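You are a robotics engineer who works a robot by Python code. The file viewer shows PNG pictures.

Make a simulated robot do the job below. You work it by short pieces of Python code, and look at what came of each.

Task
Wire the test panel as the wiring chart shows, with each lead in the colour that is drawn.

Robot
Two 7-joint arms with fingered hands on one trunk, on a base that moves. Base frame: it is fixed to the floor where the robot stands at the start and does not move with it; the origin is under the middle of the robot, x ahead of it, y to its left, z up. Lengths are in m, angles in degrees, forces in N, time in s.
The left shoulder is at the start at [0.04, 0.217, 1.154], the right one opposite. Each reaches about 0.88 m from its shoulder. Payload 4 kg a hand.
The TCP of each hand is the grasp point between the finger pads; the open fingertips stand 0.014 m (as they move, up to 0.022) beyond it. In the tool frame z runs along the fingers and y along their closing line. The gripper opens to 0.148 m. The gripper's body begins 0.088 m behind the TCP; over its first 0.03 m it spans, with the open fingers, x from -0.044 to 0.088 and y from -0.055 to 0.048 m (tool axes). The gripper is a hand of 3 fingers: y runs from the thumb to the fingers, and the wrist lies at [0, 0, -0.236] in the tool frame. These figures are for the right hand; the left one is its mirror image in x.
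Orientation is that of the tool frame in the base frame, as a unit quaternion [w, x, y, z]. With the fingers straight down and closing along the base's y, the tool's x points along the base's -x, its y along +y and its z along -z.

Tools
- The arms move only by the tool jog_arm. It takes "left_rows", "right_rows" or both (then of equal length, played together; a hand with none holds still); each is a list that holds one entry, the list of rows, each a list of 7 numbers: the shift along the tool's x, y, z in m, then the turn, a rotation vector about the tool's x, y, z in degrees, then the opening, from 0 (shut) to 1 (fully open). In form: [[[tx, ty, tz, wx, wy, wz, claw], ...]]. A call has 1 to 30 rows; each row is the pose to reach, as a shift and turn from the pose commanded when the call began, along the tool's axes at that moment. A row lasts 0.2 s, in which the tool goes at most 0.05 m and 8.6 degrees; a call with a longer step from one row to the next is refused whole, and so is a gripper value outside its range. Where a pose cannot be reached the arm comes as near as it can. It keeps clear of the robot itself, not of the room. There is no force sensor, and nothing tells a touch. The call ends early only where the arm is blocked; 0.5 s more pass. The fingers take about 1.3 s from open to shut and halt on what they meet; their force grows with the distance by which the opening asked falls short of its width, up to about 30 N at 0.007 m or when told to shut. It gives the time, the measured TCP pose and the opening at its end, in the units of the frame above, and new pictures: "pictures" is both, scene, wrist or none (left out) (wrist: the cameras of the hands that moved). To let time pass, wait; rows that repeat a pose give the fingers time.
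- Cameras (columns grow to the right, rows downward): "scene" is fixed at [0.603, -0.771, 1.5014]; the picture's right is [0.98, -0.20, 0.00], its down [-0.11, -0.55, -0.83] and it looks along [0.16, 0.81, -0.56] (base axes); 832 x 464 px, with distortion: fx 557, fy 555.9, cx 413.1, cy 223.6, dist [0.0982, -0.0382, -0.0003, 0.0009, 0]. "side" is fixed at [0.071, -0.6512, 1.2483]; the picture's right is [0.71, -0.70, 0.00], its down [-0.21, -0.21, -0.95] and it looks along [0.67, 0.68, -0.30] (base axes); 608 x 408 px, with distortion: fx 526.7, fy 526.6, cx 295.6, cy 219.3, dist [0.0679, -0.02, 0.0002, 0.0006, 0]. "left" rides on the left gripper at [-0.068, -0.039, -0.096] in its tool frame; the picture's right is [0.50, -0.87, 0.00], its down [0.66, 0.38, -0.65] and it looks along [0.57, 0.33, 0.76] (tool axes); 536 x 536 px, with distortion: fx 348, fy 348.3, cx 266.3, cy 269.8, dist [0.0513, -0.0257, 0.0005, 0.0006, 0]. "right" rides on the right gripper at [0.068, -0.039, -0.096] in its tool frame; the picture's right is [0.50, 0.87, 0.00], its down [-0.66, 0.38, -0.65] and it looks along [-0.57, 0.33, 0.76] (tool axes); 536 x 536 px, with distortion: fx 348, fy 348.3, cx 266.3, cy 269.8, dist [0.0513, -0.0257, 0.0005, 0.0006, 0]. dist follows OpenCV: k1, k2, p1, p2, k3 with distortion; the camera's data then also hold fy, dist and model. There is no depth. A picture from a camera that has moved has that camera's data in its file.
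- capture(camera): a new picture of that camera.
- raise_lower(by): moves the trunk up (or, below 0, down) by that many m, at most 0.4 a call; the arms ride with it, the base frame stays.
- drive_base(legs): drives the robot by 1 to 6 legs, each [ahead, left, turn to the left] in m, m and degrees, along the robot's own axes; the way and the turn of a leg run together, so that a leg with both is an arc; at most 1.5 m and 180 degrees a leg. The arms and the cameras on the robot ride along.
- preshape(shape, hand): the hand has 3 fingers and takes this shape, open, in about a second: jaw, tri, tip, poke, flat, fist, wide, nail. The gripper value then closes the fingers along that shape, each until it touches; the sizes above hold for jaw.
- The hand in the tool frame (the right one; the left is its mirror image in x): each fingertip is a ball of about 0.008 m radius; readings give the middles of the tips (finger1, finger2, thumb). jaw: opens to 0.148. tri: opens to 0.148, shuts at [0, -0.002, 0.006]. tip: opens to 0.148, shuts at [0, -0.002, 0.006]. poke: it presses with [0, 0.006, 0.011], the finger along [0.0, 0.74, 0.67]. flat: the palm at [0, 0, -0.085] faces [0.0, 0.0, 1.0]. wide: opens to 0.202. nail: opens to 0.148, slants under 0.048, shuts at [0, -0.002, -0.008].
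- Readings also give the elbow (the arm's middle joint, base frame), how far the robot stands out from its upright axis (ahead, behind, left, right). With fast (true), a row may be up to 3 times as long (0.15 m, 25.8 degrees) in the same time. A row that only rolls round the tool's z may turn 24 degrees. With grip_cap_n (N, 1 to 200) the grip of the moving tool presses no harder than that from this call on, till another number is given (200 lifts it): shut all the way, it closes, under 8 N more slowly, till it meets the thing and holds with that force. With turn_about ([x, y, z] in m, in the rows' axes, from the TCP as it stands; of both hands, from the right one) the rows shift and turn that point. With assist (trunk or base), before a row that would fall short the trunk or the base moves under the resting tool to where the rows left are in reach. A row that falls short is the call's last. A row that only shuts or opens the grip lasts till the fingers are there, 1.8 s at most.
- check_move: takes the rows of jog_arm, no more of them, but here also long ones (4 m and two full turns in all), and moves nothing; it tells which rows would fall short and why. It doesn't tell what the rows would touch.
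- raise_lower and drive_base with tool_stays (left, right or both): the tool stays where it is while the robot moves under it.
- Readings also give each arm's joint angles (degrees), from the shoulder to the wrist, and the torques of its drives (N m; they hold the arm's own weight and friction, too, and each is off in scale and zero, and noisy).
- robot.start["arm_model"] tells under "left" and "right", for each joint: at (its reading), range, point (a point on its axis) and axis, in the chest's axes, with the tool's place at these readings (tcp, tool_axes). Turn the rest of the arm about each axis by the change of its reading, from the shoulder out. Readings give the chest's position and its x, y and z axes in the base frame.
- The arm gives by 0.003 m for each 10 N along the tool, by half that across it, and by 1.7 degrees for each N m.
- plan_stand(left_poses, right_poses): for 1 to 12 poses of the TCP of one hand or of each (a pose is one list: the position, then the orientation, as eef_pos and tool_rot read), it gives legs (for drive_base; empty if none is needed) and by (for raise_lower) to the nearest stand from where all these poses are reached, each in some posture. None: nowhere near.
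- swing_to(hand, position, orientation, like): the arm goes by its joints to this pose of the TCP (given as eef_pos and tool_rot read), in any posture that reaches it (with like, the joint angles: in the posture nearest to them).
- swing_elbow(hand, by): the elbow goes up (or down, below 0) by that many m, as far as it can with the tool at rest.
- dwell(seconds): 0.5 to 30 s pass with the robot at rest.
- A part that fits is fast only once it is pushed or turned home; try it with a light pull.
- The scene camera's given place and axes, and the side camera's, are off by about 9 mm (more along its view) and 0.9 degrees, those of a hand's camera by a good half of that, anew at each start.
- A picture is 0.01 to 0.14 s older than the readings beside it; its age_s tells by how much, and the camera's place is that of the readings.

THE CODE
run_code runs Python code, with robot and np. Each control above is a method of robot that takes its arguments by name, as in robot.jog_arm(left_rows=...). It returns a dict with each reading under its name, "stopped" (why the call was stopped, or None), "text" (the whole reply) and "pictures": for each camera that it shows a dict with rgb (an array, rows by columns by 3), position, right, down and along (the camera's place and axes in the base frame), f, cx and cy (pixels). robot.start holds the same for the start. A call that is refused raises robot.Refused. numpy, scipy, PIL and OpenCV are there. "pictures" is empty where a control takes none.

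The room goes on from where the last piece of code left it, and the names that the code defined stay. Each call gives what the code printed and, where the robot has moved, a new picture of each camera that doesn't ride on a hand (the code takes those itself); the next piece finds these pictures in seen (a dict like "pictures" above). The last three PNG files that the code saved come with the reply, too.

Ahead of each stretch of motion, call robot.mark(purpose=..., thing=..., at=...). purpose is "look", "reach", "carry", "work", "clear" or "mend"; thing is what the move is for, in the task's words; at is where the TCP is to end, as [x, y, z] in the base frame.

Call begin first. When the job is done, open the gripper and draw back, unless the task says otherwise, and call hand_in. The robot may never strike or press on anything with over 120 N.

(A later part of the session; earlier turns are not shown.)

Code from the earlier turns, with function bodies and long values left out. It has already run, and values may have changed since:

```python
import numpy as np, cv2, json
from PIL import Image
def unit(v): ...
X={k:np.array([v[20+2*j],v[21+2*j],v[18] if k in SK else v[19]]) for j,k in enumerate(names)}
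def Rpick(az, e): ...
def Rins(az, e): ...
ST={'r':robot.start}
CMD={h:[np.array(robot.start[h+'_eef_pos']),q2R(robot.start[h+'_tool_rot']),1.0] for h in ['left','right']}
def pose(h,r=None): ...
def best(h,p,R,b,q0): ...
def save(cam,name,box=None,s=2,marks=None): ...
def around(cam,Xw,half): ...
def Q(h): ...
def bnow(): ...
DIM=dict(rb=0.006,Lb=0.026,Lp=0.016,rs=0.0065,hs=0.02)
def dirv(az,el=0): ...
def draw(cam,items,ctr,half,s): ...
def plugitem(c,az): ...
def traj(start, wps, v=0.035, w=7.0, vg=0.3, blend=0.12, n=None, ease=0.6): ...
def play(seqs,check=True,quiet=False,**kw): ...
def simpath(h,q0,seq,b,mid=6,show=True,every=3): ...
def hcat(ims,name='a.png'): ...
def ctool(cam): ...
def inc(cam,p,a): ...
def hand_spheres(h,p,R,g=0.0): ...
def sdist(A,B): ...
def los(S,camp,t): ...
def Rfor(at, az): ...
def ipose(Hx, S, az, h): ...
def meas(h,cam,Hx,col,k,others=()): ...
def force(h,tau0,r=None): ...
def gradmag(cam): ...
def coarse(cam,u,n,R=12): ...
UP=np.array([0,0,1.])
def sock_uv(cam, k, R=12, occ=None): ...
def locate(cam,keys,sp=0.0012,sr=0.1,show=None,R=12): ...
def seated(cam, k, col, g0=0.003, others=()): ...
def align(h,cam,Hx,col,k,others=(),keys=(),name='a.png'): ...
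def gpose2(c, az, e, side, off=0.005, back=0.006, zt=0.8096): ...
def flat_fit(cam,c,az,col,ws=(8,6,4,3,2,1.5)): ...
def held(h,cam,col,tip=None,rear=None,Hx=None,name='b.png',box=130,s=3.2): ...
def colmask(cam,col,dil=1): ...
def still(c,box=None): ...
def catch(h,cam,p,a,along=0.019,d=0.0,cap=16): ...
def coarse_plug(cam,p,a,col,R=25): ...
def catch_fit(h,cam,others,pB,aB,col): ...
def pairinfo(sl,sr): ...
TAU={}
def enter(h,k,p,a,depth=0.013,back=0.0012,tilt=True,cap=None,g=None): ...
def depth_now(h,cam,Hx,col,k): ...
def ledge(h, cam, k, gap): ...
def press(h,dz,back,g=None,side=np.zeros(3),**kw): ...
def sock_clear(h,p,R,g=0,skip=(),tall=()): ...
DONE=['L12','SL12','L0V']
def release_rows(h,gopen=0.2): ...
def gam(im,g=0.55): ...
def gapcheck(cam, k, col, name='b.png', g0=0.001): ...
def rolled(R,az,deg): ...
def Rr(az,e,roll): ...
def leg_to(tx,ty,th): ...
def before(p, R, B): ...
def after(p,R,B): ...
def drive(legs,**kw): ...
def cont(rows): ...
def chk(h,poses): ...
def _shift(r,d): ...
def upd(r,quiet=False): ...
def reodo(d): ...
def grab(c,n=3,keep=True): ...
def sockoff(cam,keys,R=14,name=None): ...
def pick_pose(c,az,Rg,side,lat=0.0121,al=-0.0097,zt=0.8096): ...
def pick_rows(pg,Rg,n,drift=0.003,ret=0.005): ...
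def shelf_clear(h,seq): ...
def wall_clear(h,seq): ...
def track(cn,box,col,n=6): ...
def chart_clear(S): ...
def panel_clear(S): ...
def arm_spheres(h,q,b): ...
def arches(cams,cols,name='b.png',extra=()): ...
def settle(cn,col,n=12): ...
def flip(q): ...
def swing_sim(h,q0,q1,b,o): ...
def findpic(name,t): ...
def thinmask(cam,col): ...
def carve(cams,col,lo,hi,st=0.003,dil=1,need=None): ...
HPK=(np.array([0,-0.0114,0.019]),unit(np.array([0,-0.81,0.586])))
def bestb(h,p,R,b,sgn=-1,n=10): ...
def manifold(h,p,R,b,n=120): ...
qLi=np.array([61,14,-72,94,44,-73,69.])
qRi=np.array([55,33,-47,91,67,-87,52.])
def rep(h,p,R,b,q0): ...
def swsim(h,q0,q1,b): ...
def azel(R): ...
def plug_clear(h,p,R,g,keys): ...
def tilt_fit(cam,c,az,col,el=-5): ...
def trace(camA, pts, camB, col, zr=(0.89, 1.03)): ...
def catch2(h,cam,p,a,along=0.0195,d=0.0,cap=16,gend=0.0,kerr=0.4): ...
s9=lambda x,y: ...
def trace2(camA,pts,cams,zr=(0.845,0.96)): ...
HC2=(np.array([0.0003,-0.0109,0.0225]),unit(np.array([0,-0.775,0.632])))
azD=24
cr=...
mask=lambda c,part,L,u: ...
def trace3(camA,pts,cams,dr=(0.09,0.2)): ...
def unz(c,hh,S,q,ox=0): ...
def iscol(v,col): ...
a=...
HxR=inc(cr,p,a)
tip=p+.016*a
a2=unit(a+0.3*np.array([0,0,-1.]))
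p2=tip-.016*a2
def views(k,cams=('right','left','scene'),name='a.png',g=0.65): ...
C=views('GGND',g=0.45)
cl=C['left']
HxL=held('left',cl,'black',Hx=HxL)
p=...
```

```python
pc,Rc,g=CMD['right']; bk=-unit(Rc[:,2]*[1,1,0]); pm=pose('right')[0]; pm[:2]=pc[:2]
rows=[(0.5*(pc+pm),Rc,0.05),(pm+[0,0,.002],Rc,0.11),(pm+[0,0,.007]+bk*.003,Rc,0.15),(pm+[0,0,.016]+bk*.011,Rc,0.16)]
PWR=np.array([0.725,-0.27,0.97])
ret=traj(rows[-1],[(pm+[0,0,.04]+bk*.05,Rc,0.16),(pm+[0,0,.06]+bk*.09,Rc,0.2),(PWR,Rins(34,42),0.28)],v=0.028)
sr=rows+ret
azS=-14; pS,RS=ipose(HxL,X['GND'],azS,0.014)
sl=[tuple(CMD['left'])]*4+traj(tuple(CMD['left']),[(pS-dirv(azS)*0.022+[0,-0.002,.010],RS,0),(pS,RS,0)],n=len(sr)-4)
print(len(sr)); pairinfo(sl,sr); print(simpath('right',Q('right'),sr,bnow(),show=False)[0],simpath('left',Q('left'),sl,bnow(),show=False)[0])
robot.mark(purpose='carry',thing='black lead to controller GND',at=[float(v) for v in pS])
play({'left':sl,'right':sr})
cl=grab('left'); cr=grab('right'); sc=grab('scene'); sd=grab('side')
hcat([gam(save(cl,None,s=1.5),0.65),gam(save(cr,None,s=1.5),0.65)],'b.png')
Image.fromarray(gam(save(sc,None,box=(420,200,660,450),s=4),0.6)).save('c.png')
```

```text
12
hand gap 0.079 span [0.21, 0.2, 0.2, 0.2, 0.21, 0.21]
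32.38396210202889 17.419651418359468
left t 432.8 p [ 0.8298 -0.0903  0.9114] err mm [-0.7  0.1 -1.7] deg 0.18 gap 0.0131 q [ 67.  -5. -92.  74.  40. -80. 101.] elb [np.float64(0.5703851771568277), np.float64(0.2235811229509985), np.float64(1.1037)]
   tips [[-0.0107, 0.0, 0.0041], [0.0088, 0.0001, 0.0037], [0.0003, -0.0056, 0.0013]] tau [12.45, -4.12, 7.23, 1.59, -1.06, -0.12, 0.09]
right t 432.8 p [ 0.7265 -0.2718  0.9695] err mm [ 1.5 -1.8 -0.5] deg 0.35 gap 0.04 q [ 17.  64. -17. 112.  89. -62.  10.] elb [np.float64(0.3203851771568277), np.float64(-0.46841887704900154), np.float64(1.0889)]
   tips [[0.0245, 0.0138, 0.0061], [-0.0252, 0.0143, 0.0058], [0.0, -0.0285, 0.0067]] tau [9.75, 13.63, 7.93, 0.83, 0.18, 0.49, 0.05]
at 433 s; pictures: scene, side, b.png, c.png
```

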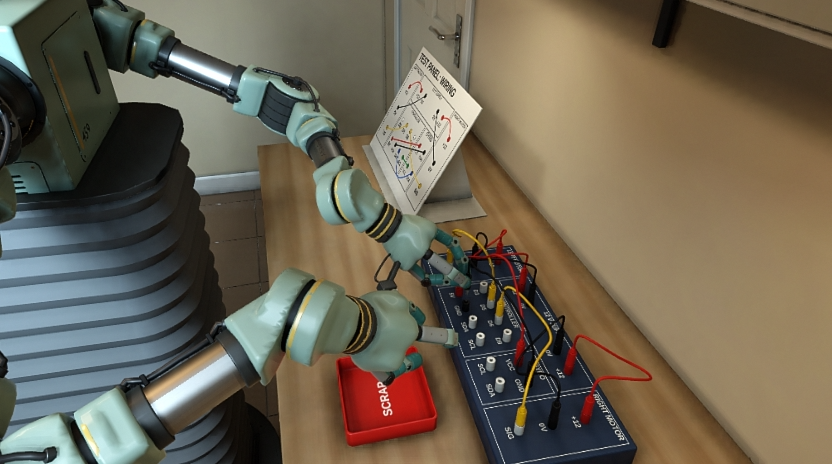

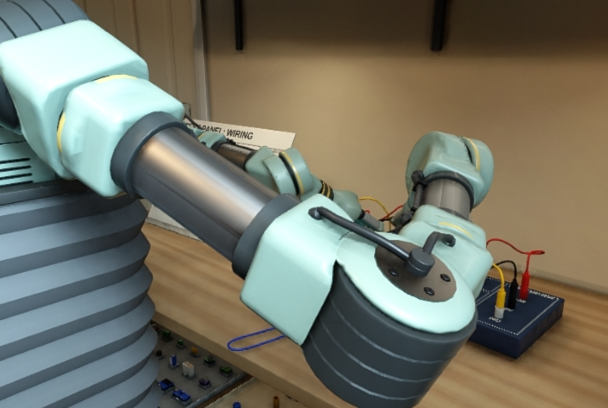

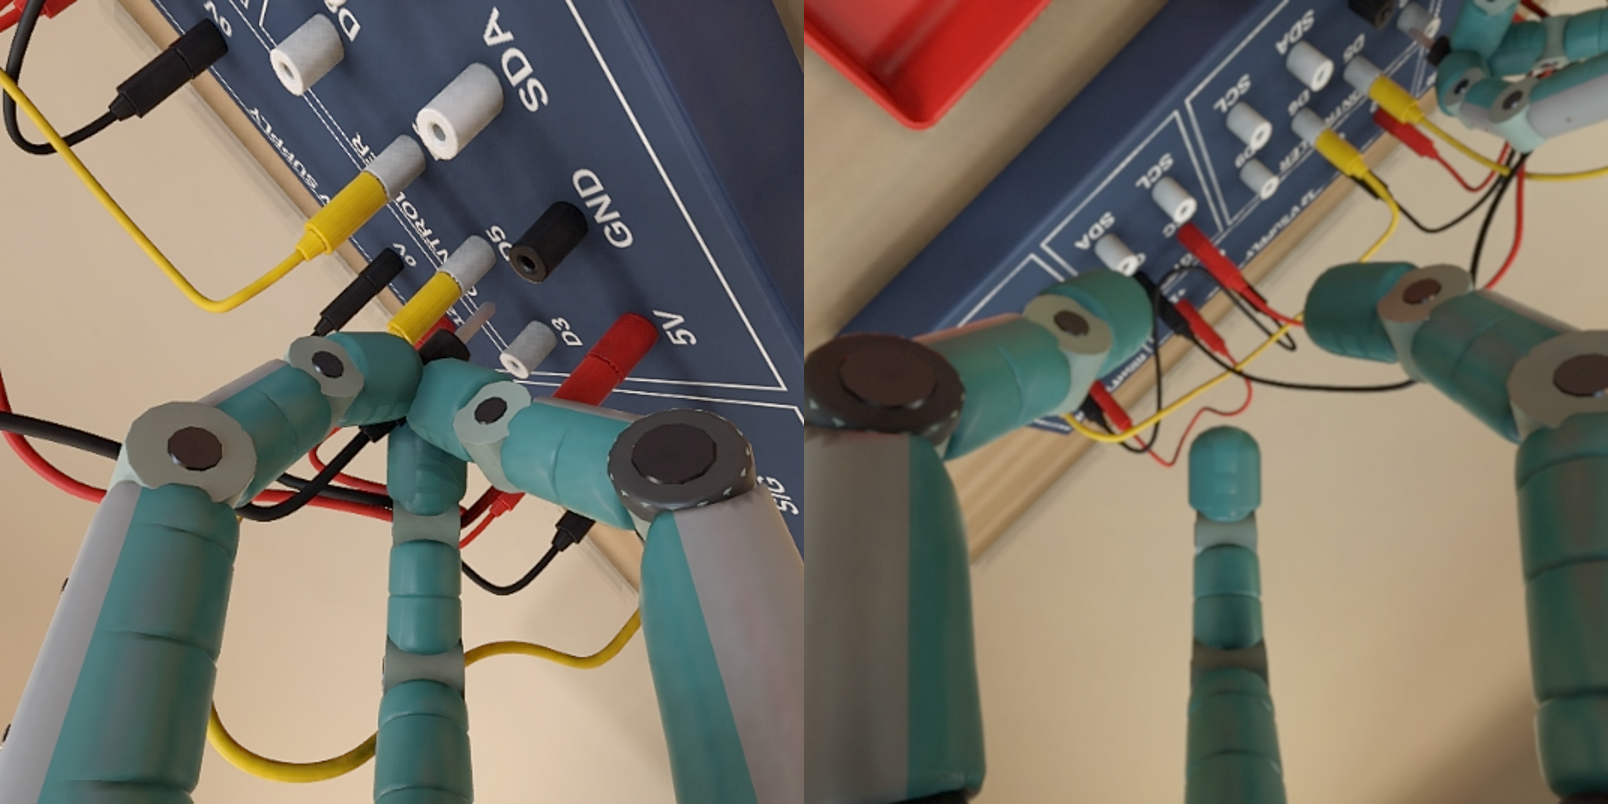

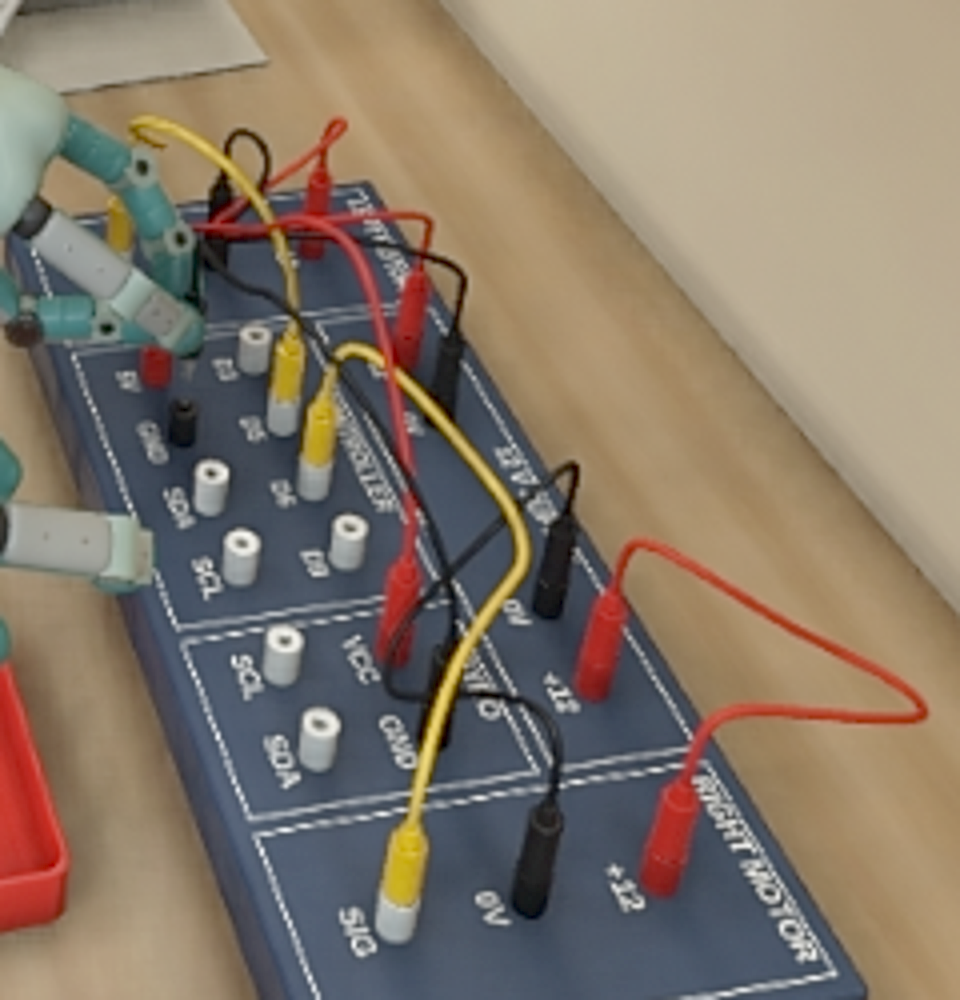

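```python
locate(sc,['SDA'],sp=0.0008,sr=0.02,R=3); locate(cr,['SDA','SCL','GSCL','D9'])
p,a,Hn=align('left',cl,HxL,'black','GND',others=(cr,),keys=['SDA','D3'],name='b.png')
hcat([gam(draw(c,[('plug',p,a),('sock',X['GND'],UP)],X['GND']+[0,0,.02],hh,280/hh),0.5) for c,hh in [(cl,90),(cr,40),(sc,22)]],'b.png')
```

```text
locate [-0.1 -0.3  0.1] [ 0. -0. -0.] res [-0.  -0.1]
locate [1.4 0.3 0.9] [-0.02  0.02  0.03] res [-0.   0.3  0.3 -0.2  0.2 -0.3 -0.  -0.6]
locate [-1.5 -0.6 -0.3] [-0.   -0.01 -0.  ] res [-0.3 -0.1  0.4 -0.4  0.6  0.7]
own  tip [ 0.3  1.  14.6] axis [ 0.012  0.01  -1.   ]
  n [98, 78] sd mm [0.55 0.21 0.21] deg [1.  0.4] nuis [ 0.    0.   -0.28  0.07  0.05 -0.4 ]
all  tip [ 0.3  1.  14.6] axis [ 0.013  0.011 -1.   ]
in hand [  0.2 -12.4  21.6] [-0.006 -0.781  0.625] theta 51 moved [ 0.2 -0.   0.1] turned 0.7
at 433 s; pictures: b.png
```

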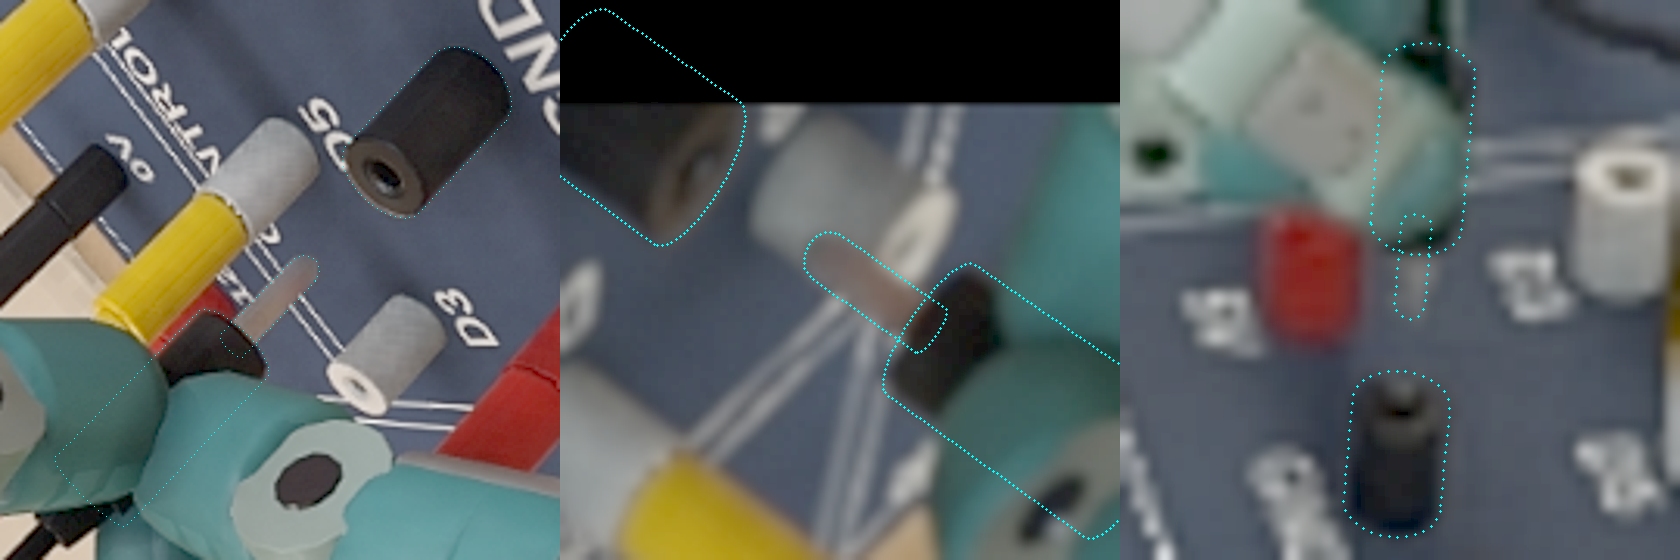

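```python
HxL=Hn
robot.mark(purpose='work',thing='black plug into controller GND',at=[float(v) for v in ipose(HxL,X['GND'],azS,-0.016)[0]])
enter('left','GND',p,a,depth=0.0135,back=0.0005)
F=force('left',TAU['left']); err=pose('left')[0]-CMD['left'][0]
cl=grab('left'); Image.fromarray(gam(save(cl,None,box=around(cl,X['GND']+[0,0,.008],70),s=4),0.5)).save('b.png')
if err[2]<0.0055 and F[2]<9:
    press('left',0.014,0.0,grip_cap_n=200)
C=views('GND',('left','right','scene'),g=0.45)
```

```text
left t 434.8 p [ 0.8296 -0.0909  0.8866] err mm [0.2 0.3 1.6] deg 0.28 gap 0.013 q [ 66.  -6. -95.  70.  37. -76. 102.] elb [np.float64(0.5648851771568276), np.float64(0.21968112295099848), np.float64(1.0891)]
   tips [[-0.0107, 0.0, 0.0041], [0.0094, 0.0022, 0.0033], [0.0003, -0.0056, 0.0013]] tau [9.93, -3.28, 4.79, 0.97, 0.56, -0.04, 0.15]
force [ 3.8 -2.4  5.1]
left t 436.0 p [ 0.8293 -0.0907  0.8804] err mm [-0.1  0.5  9.4] deg 0.72 gap 0.0115 q [ 65.  -7. -95.  69.  35. -75. 102.] elb [np.float64(0.5609851771568276), np.float64(0.2146811229509985), np.float64(1.0851)]
   tips [[-0.0106, 0.0028, 0.004], [0.0097, 0.0034, 0.0032], [0.0006, -0.0019, -0.0004]] tau [5.63, -2.07, 1.61, 0.16, 2.71, 0.47, 0.14]
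force [ 5.9 -2.9 14.5]
at 436 s; pictures: scene, side, b.png, a.png
```

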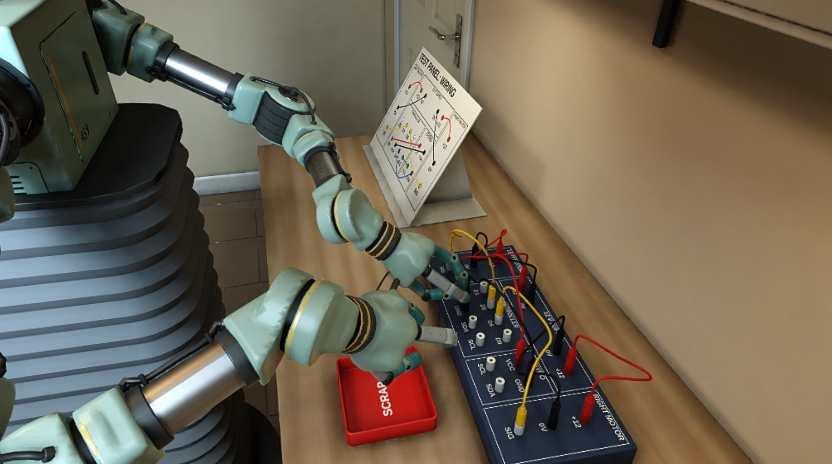

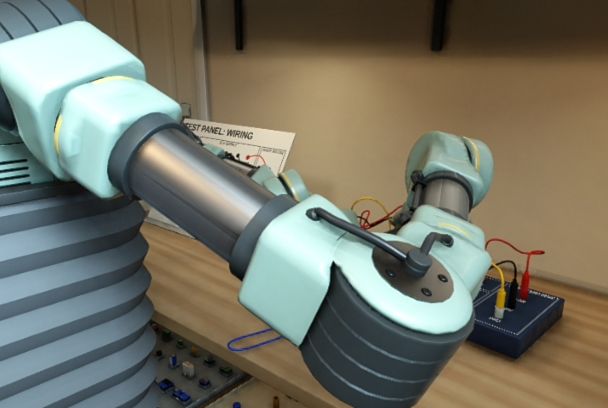

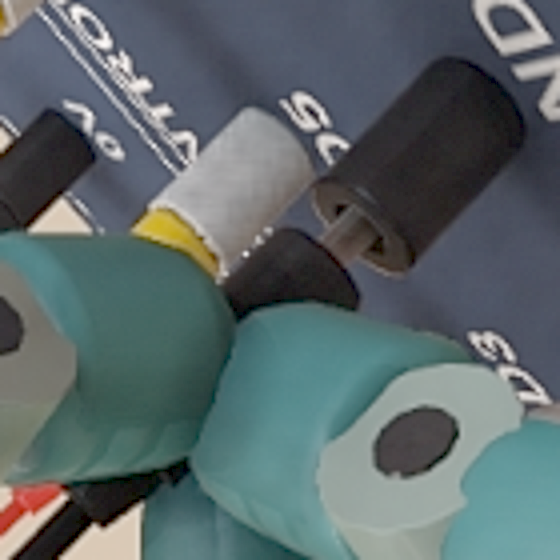

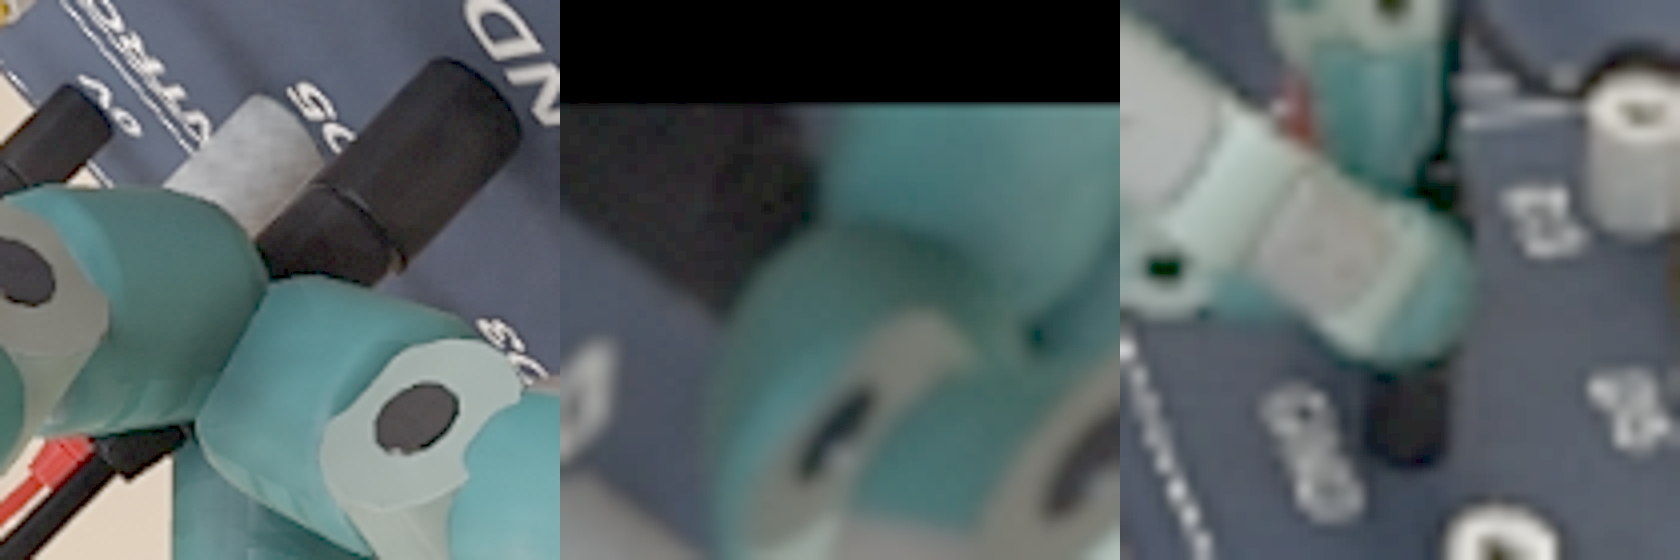

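```python
F=force('left',TAU['left']); side=np.r_[0.0003*F[:2],0]; print(side)
press('left',0.002,0.0,side=side)
cl=grab('left'); hcat([gam(save(c,None,box=around(c,X['GND']+[0,0,.002],40),s=8),0.45) for c in (C['left'],cl)],'a.png')
```

```text
[ 0.0018 -0.0009  0.    ]
left t 436.7 p [ 0.8296 -0.0909  0.88  ] err mm [-1.6  1.2 11. ] deg 0.82 gap 0.0115 q [ 65.  -7. -95.  68.  35. -74. 102.] elb [np.float64(0.5622851771568276), np.float64(0.21258112295099849), np.float64(1.0846)]
   tips [[-0.0106, 0.0028, 0.004], [0.0096, 0.0038, 0.0043], [0.0006, -0.0019, -0.0004]] tau [5.0, -2.89, 1.6, -0.16, 2.93, 0.74, 0.07]
force [ 4.5 -1.1 16.6]
at 437 s; pictures: scene, side, a.png
```

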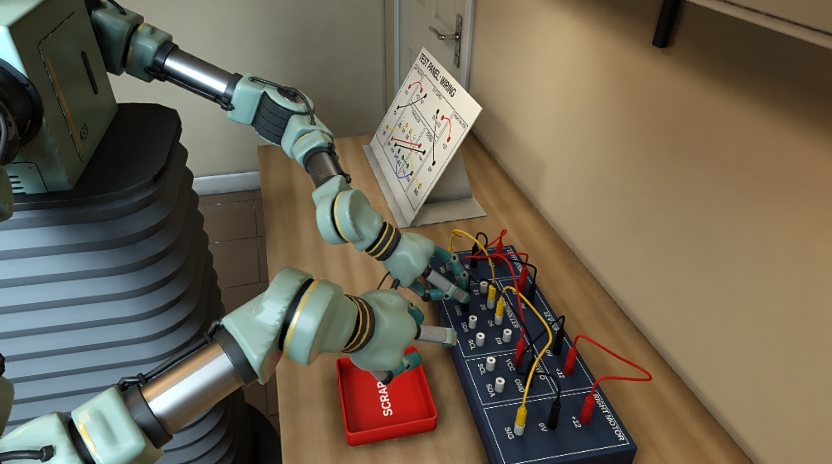

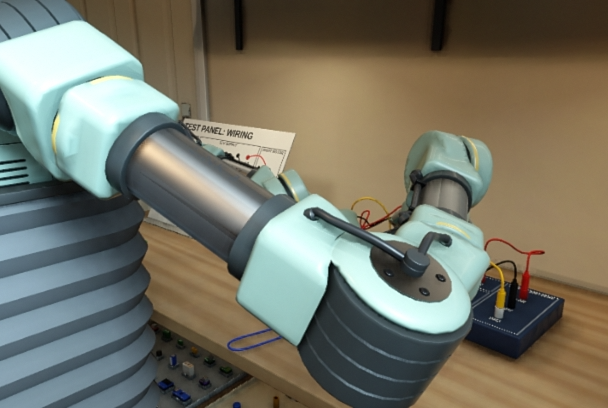

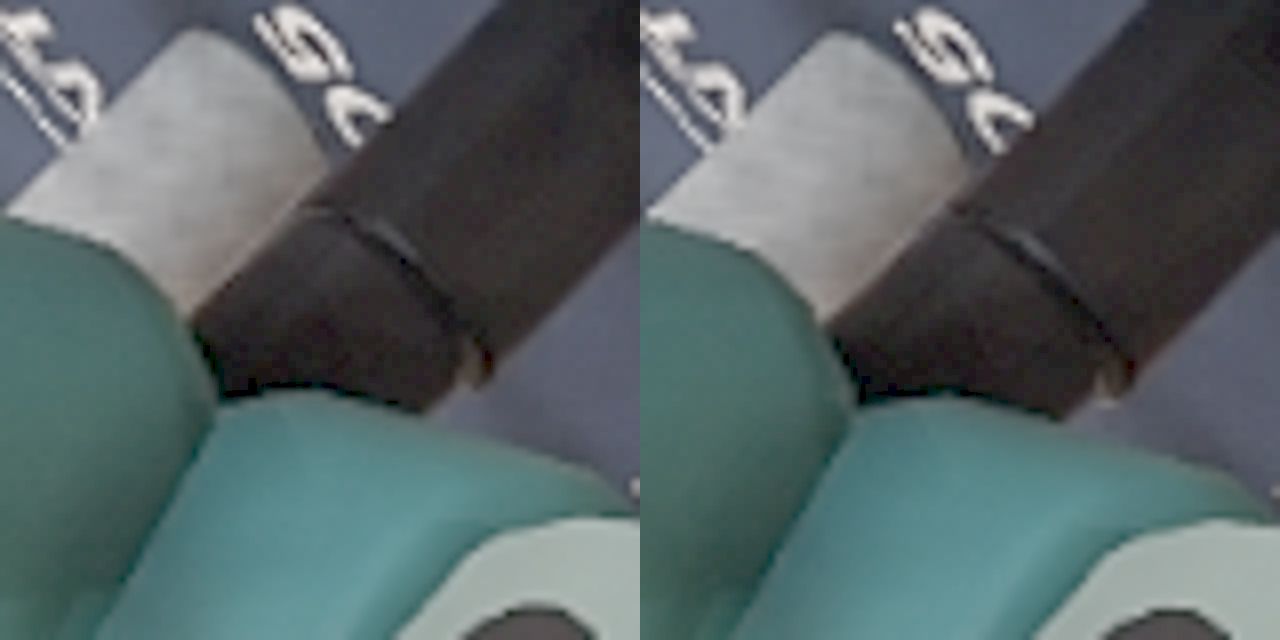

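```python
p,a,Hn=depth_now('left',cl,HxL,'black','GND')
S=X['GND']; ims=[]
for g in (0,0.001):
    im=gam(save(cl,None,box=around(cl,S+[0,0,.002],36),s=9),0.45); box=around(cl,S+[0,0,.002],36); th=np.linspace(0,2*np.pi,60)
    for r,z,col,off in [(DIM['rs'],0,(0,255,255),np.zeros(3)),(DIM['rb'],g,(255,255,0),np.zeros(3))]:
        P=S+off+np.c_[r*np.cos(th),r*np.sin(th),np.full(60,z)]; P=P[(P-S)[:,:2]@(cl.p-S)[:2]>-0.0002]
        for q in (cl.proj(P)-box[:2]+.5)*9-.5: cv2.circle(im,(int(q[0]),int(q[1])),1,col,-1)
    ims.append(im)
hcat(ims,'a.png'); print(DIM)
```

```text
locate [-2.9  0.9  0.2] [-0.01 -0.02 -0.  ] res [-0.1  0.1]
shoulder-sock [-0.5 -0.4 -2.5] axis [ 0.001  0.032 -1.   ] slid [-0.5 -2.1 -0.1]
{'rb': 0.00595, 'Lb': 0.026, 'Lp': 0.016, 'rs': 0.0065, 'hs': 0.018, 'rp': 0.002, 'Lr': 0.0069, 'r1': 0.0042, 'r2': 0.003}
at 437 s; pictures: a.png
```

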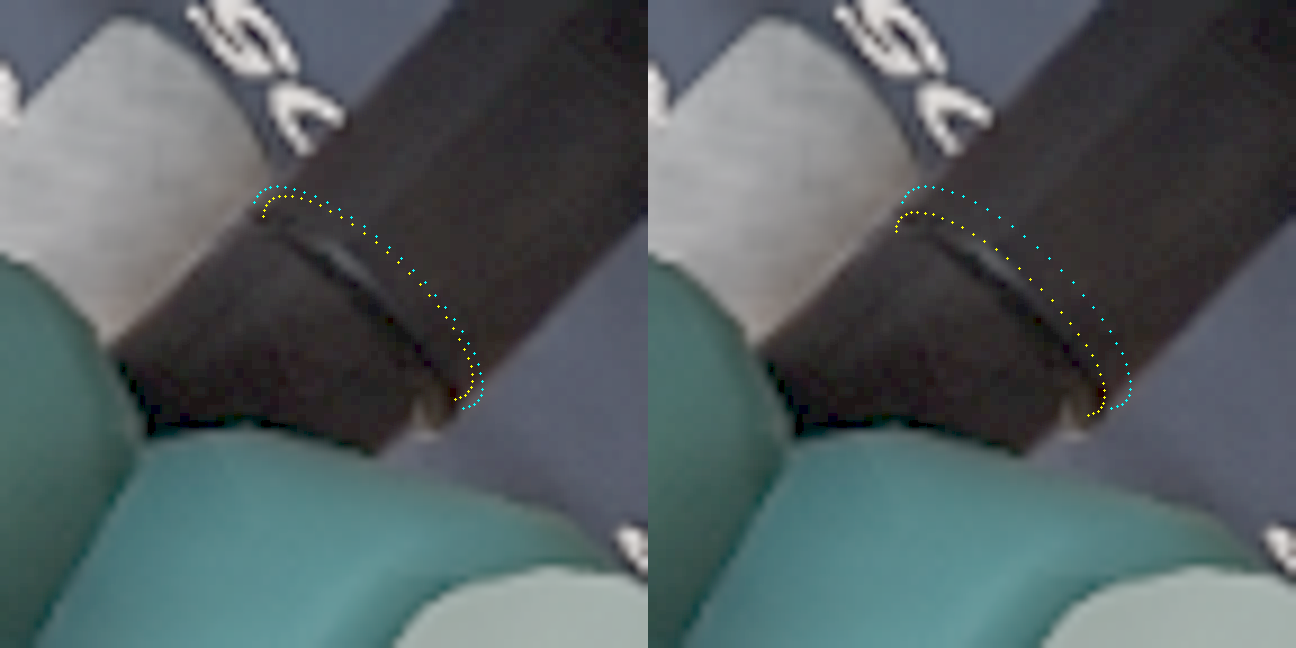

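```python
cGa=np.array([0.6031,0.6071,0.806]); cGb=np.array([0.6268,0.6144,0.806]); azG=106.5
pc,Rc,g=CMD['left']; bk=-unit(Rc[:,2]*[1,1,0]); pm=pose('left')[0]; lf=dirv(azS+90)
rows=[(pc+lf*0.0018,Rc,0.0),(0.5*(pc+pm)+lf*0.001,Rc,0.05),(pm+[0,0,.002],Rc,0.11),(pm+[0,0,.006]+bk*.004,Rc,0.15),(pm+[0,0,.011]+bk*.014,Rc,0.16)]
p1,R1,g1=rows[-1]
for nm,c,side in (('Ga',cGa,1),('Gb',cGb,-1)):
  for azg in (100,110,118):
    Rg=Rpick(azg,47); pg,n=pick_pose(c,azG,Rg,side)
    wp=[(p1+bk*0.06+[0,0,.02],R1,0.16),(np.array([0.68,0.15,0.96]),Rins(-30,68),0.16),(np.array([0.62,0.45,0.92]),Rins(azg-180+12,112),0.16),(pg+[0.002,-0.008,0.045],Rins(azg-180,131),0.16),(pg+[0,0,0.016],Rg,0.16)]
    seq=rows+traj(rows[-1],wp,v=0.04,ease=0.5); w,qe=simpath('left',Q('left'),seq,bnow(),show=False); print(nm,azg,len(seq),round(w),qe.round(),min(chart_clear(hand_spheres('left',*x)) for x in seq))
for b in [(0.2,-0.05,0,1.24),(0.2,-0.10,0,1.24),(0.21,-0.13,0,1.24)]:
    print(b)
    for k,az in [('SCL',-20),('SDA',0),('SDA',-10)]: print('   L',k,az,rep('left',*ipose(HPK,X[k],az,0),b,qLi))
    for k,az in [('GSCL',20),('GSDA',15)]: print('   R',k,az,rep('right',*ipose(HC2,X[k],az,0),b,qRi))
```

```text
Ga 100 29 16 [  64.   58.  -96.   95.   89. -121.    7.] 0.1161
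Ga 110 28 16 [  66.   56.  -97.   88.   97. -124.   13.] 0.111
Ga 118 28 16 [  67.   54.  -97.   82.  102. -125.   17.] 0.1076
Gb 100 29 16 [  64.   55.  -94.   86.   87. -119.   -0.] 0.0852
Gb 110 29 16 [  65.   52.  -95.   78.   94. -121.    5.] 0.0803
Gb 118 29 16 [  66.   49.  -95.   72.  100. -123.    9.] 0.0776
(0.2, -0.05, 0, 1.24)
   L SCL -20 24 [52, 1, -72, 79, 26, -74, 78]
   L SDA 0 19 [48, -4, -67, 78, 21, -94, 97]
   L SDA -10 25 [48, 2, -68, 83, 24, -85, 87]
   R GSCL 20 44 [38, 36, -47, 100, 47, -65, 47]
   R GSDA 15 43 [36, 39, -45, 101, 45, -65, 50]
(0.2, -0.1, 0, 1.24)
   L SCL -20 31 [49, 8, -69, 87, 28, -74, 75]
   L SDA 0 26 [45, 3, -63, 86, 21, -94, 93]
   L SDA -10 32 [46, 9, -65, 90, 25, -85, 84]
   R GSCL 20 44 [40, 31, -50, 100, 43, -70, 53]
   R GSDA 15 43 [38, 34, -48, 101, 41, -71, 56]
(0.21, -0.13, 0, 1.24)
   L SCL -20 36 [47, 13, -67, 93, 28, -75, 74]
   L SDA 0 30 [42, 7, -60, 92, 22, -96, 91]
   L SDA -10 36 [44, 13, -63, 95, 26, -86, 82]
   R GSCL 20 42 [40, 28, -52, 102, 40, -73, 57]
   R GSDA 15 41 [38, 31, -50, 103, 39, -75, 61]
at 437 s; pictures: none, as the robot has not moved
```

```python
azg=107; Rg=Rpick(azg,47); pg,n=pick_pose(cGa,azG,Rg,1)
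wp=[(p1+bk*0.06+[0,0,.02],R1,0.16),(np.array([0.68,0.15,0.96]),Rins(-30,68),0.16),(np.array([0.62,0.45,0.92]),Rins(azg-180+12,112),0.16),(pg+[0.002,-0.008,0.045],Rins(azg-180,131),0.16),(pg+[0,0,0.016],Rg,0.16)]
seq=rows+traj(rows[-1],wp,v=0.04,ease=0.5); pairinfo(seq,[tuple(CMD['right'])])
t=chk('left',seq[1::2]+[seq[-1]])['text']; print(t[:200])
robot.mark(purpose='clear',thing='black plug in controller GND',at=[float(v) for v in seq[6][0]])
play({'left':seq[:7]},check=False)
cl=grab('left'); hcat([gam(save(cl,None,box=around(cl,X['GND']+[0,0,.005],hh),s=350/hh),0.45) for hh in (35,130)],'b.png')
```

```text
hand gap 0.091 span [0.23, 0.23, 0.22, 0.21, 0.24, 0.3, 0.37, 0.45, 0.54, 0.62, 0.7, 0.78, 0.84, 0.88]
every row is in reach
left fingertips at the last pose, as now bent (base frame): [[0.591, 0.596, 0.832], [0.609, 0.601, 0.831], [0.6, 0.6, 0.838]]
left t 438.8 p [ 0.7746 -0.0781  0.9055] err mm [-1.8 -0.6  0.9] deg 0.14 gap 0.0236 q [ 63.  -2. -92.  88.  40. -92. 109.] elb [np.float64(0.5645851771568277), np.float64(0.2472811229509985), np.float64(1.0773)]
   tips [[-0.0167, 0.0097, 0.0057], [0.0186, 0.0103, 0.0063], [-0.0004, -0.0204, 0.0064]] tau [10.85, -4.33, 8.05, 2.56, -0.81, -0.24, 0.16]
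at 439 s; pictures: scene, side, b.png
```

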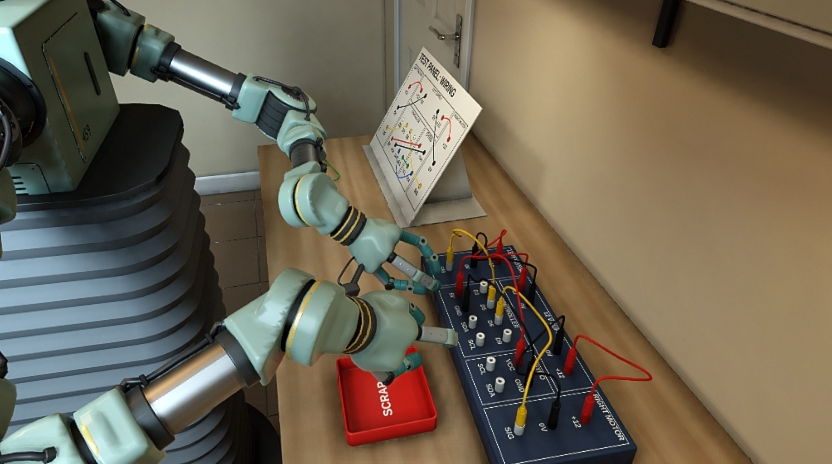

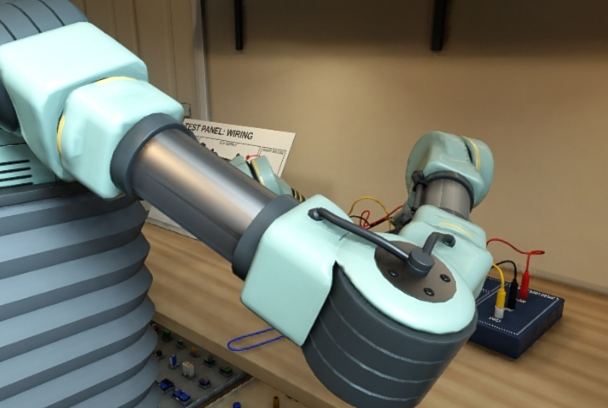

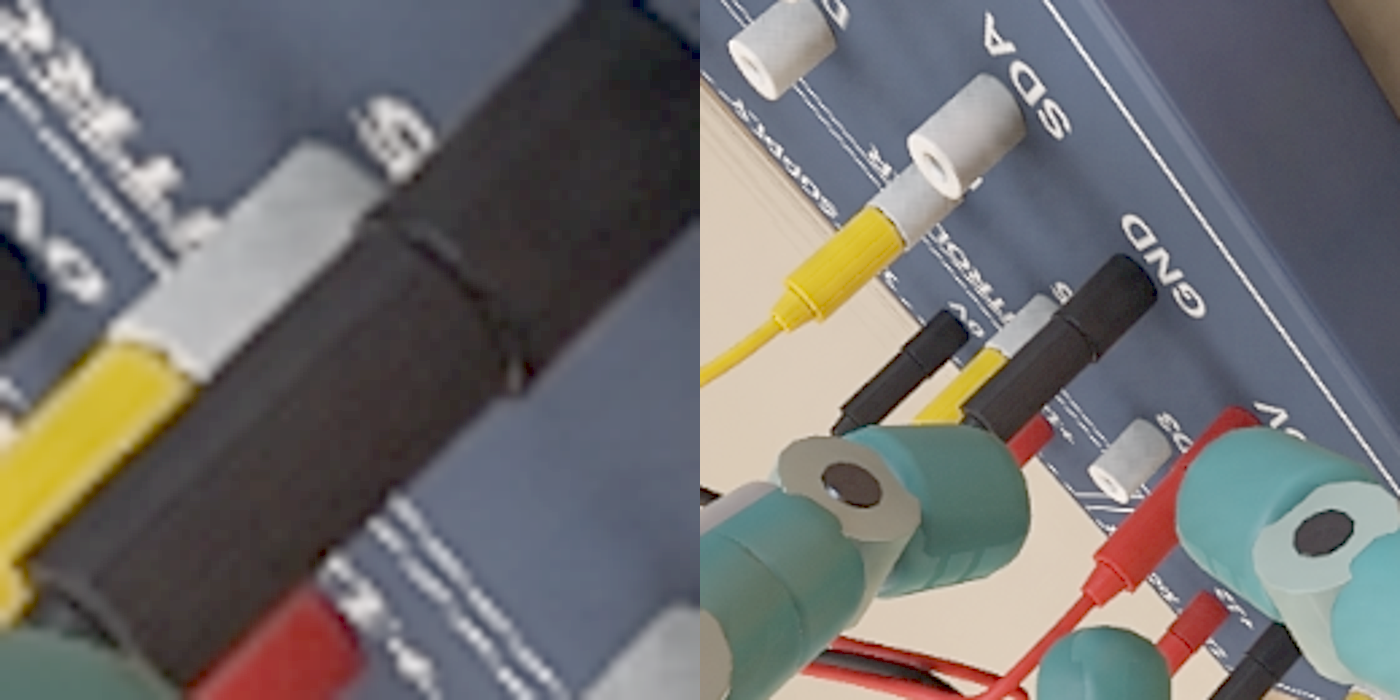

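```python
DONE.append('GND')
robot.mark(purpose='reach',thing='green lead',at=[float(v) for v in pg])
play({'left':seq[7:]},check=False)
cl=grab('left'); c2,az2=flat_fit(cl,cGa,azG,'green'); c3,az3=flat_fit(cl,cGb+(c2-cGa),azG,'green',ws=(4,3,2,1.5)); print(c2,az2,c3,az3,(c3-c2)@dirv(az2-90)); offc=ctool(cl)[0]-CMD['left'][0]; print(offc)
hcat([gam(save(cl,None,s=1.6),0.7),gam(draw(cl,[plugitem(c2,az2),plugitem(c3,az3)],c2,100,4),0.7)],'a.png')
```

```text
left t 444.5 p [0.5997 0.5992 0.837 ] err mm [-0.5 -0.2  0.3] deg 0.21 gap 0.023 q [  68.   57. -101.   92.   95. -122.   14.] elb [np.float64(0.4417851771568277), np.float64(0.5783811229509985), np.float64(1.1513)]
   tips [[-0.0167, 0.0097, 0.0057], [0.0167, 0.0108, 0.0059], [-0.0004, -0.0204, 0.0064]] tau [9.31, 4.15, 6.4, 0.76, -0.3, -0.51, 0.15]
[0.6069 0.6085 0.806 ] 106.54905932853998 [0.6306 0.6157 0.806 ] 105.4896773288249 0.024766055298823864
[0.0005 0.0017 0.0011]
at 444 s; pictures: scene, side, a.png
```

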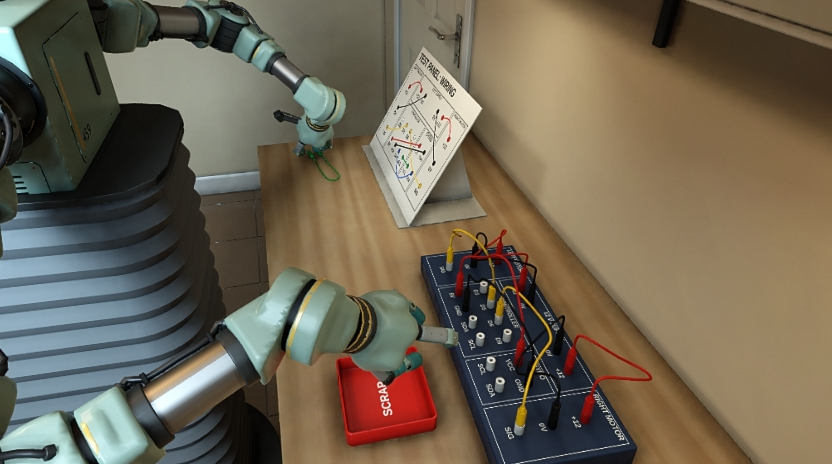

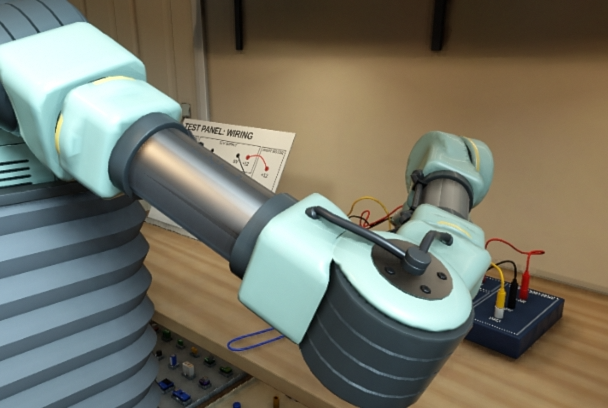

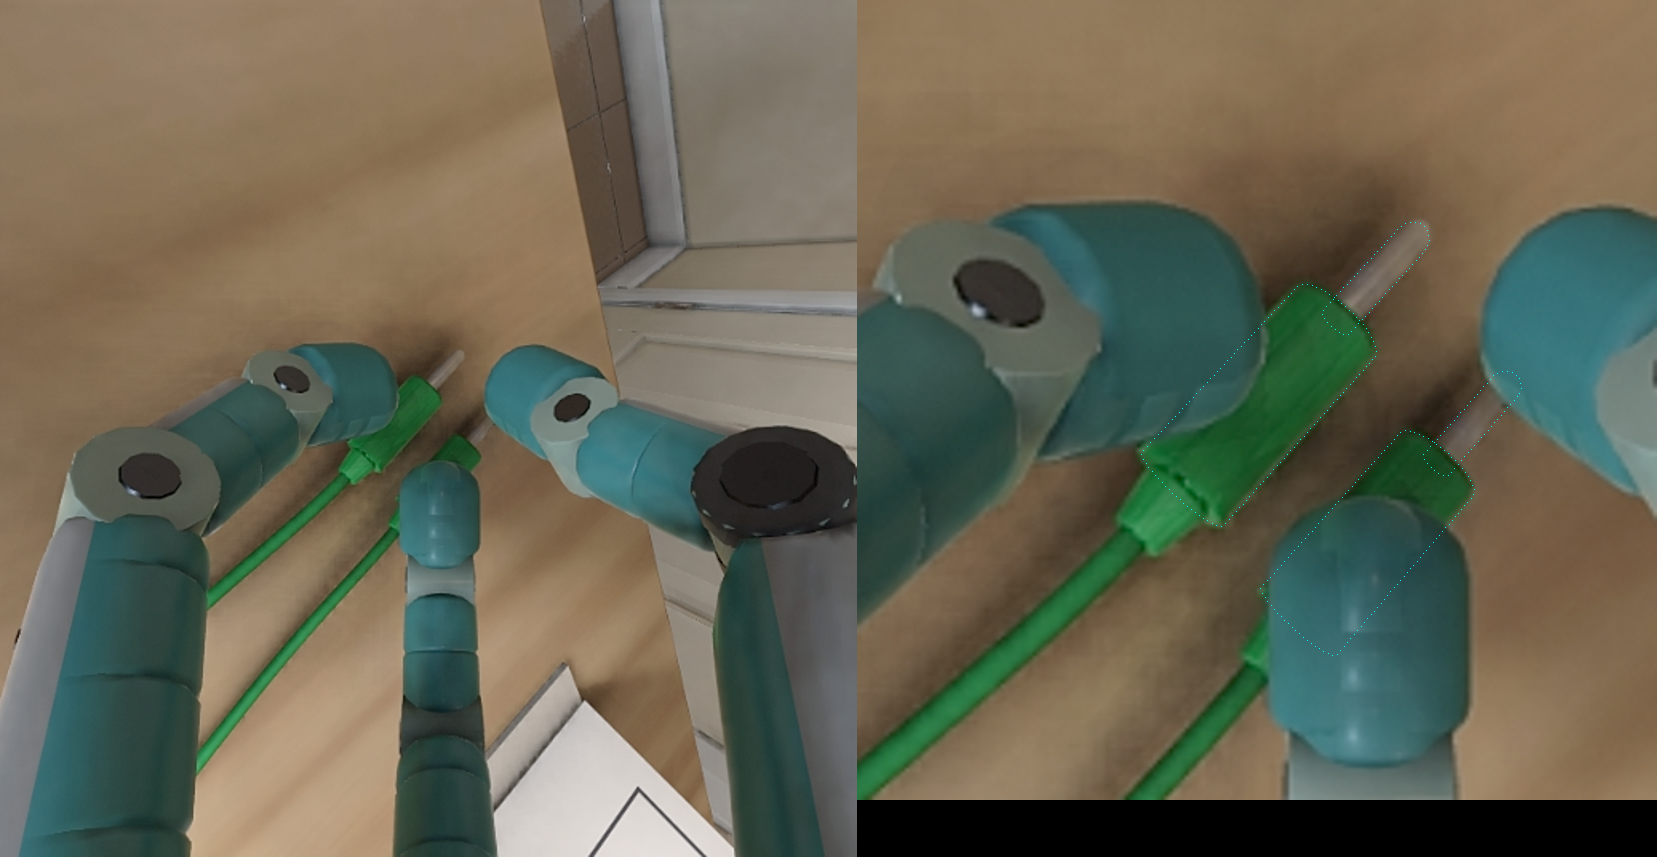

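```python
pg,n=pick_pose(c2-offc*[1,1,0],az2,Rg,1,lat=0.0117); print(pg,CMD['left'][0])
rows=[(pg+[0,0,z]-n*d,Rg,0.16) for z,d in [(0.008,0),(0.004,0.001),(0.0015,0.0042),(-0.0003,0.0068),(-0.0013,0.008)]]
rows=[(0.5*(CMD['left'][0]+rows[0][0])*[0,0,1]+(0.2*CMD['left'][0]+0.8*rows[0][0])*[1,1,0],Rg,0.16)]+rows
tau0=np.array(ST['r']['left_joint torques'])
play({'left':rows},grip_cap_n=16); print(force('left',tau0).round(1))
cl=grab('left'); c4,az4=flat_fit(cl,c2-n*0.009,az2+4,'green'); print(c4,az4,((c4-c2)*1e3).round(1)); offc2=ctool(cl)[0]-CMD['left'][0]; print(offc2)
hcat([gam(save(cl,None,box=(100,120,440,440),s=2.5),0.7),gam(draw(cl,[plugitem(c4,az4)],c4,100,4),0.7)],'a.png')
```

```text
[0.6031 0.599  0.8207] [0.6001 0.5994 0.8367]
left t 446.3 p [0.595  0.5956 0.8224] err mm [-0.4 -1.1  3. ] deg 0.23 gap 0.023 q [  66.   56. -101.   92.   93. -120.   13.] elb [np.float64(0.4423851771568277), np.float64(0.5738811229509985), np.float64(1.141)]
   tips [[-0.0167, 0.0097, 0.0057], [0.0163, 0.0073, 0.0067], [-0.0004, -0.0204, 0.0064]] tau [7.14, 5.71, 4.72, 0.98, 0.75, -0.05, 0.09]
[4.7 0.4 2.2]
[0.6032 0.6064 0.806 ] 106.84871757350855 [-3.6 -2.2  0. ]
[0.0023 0.0012 0.0014]
at 447 s; pictures: scene, side, a.png
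```

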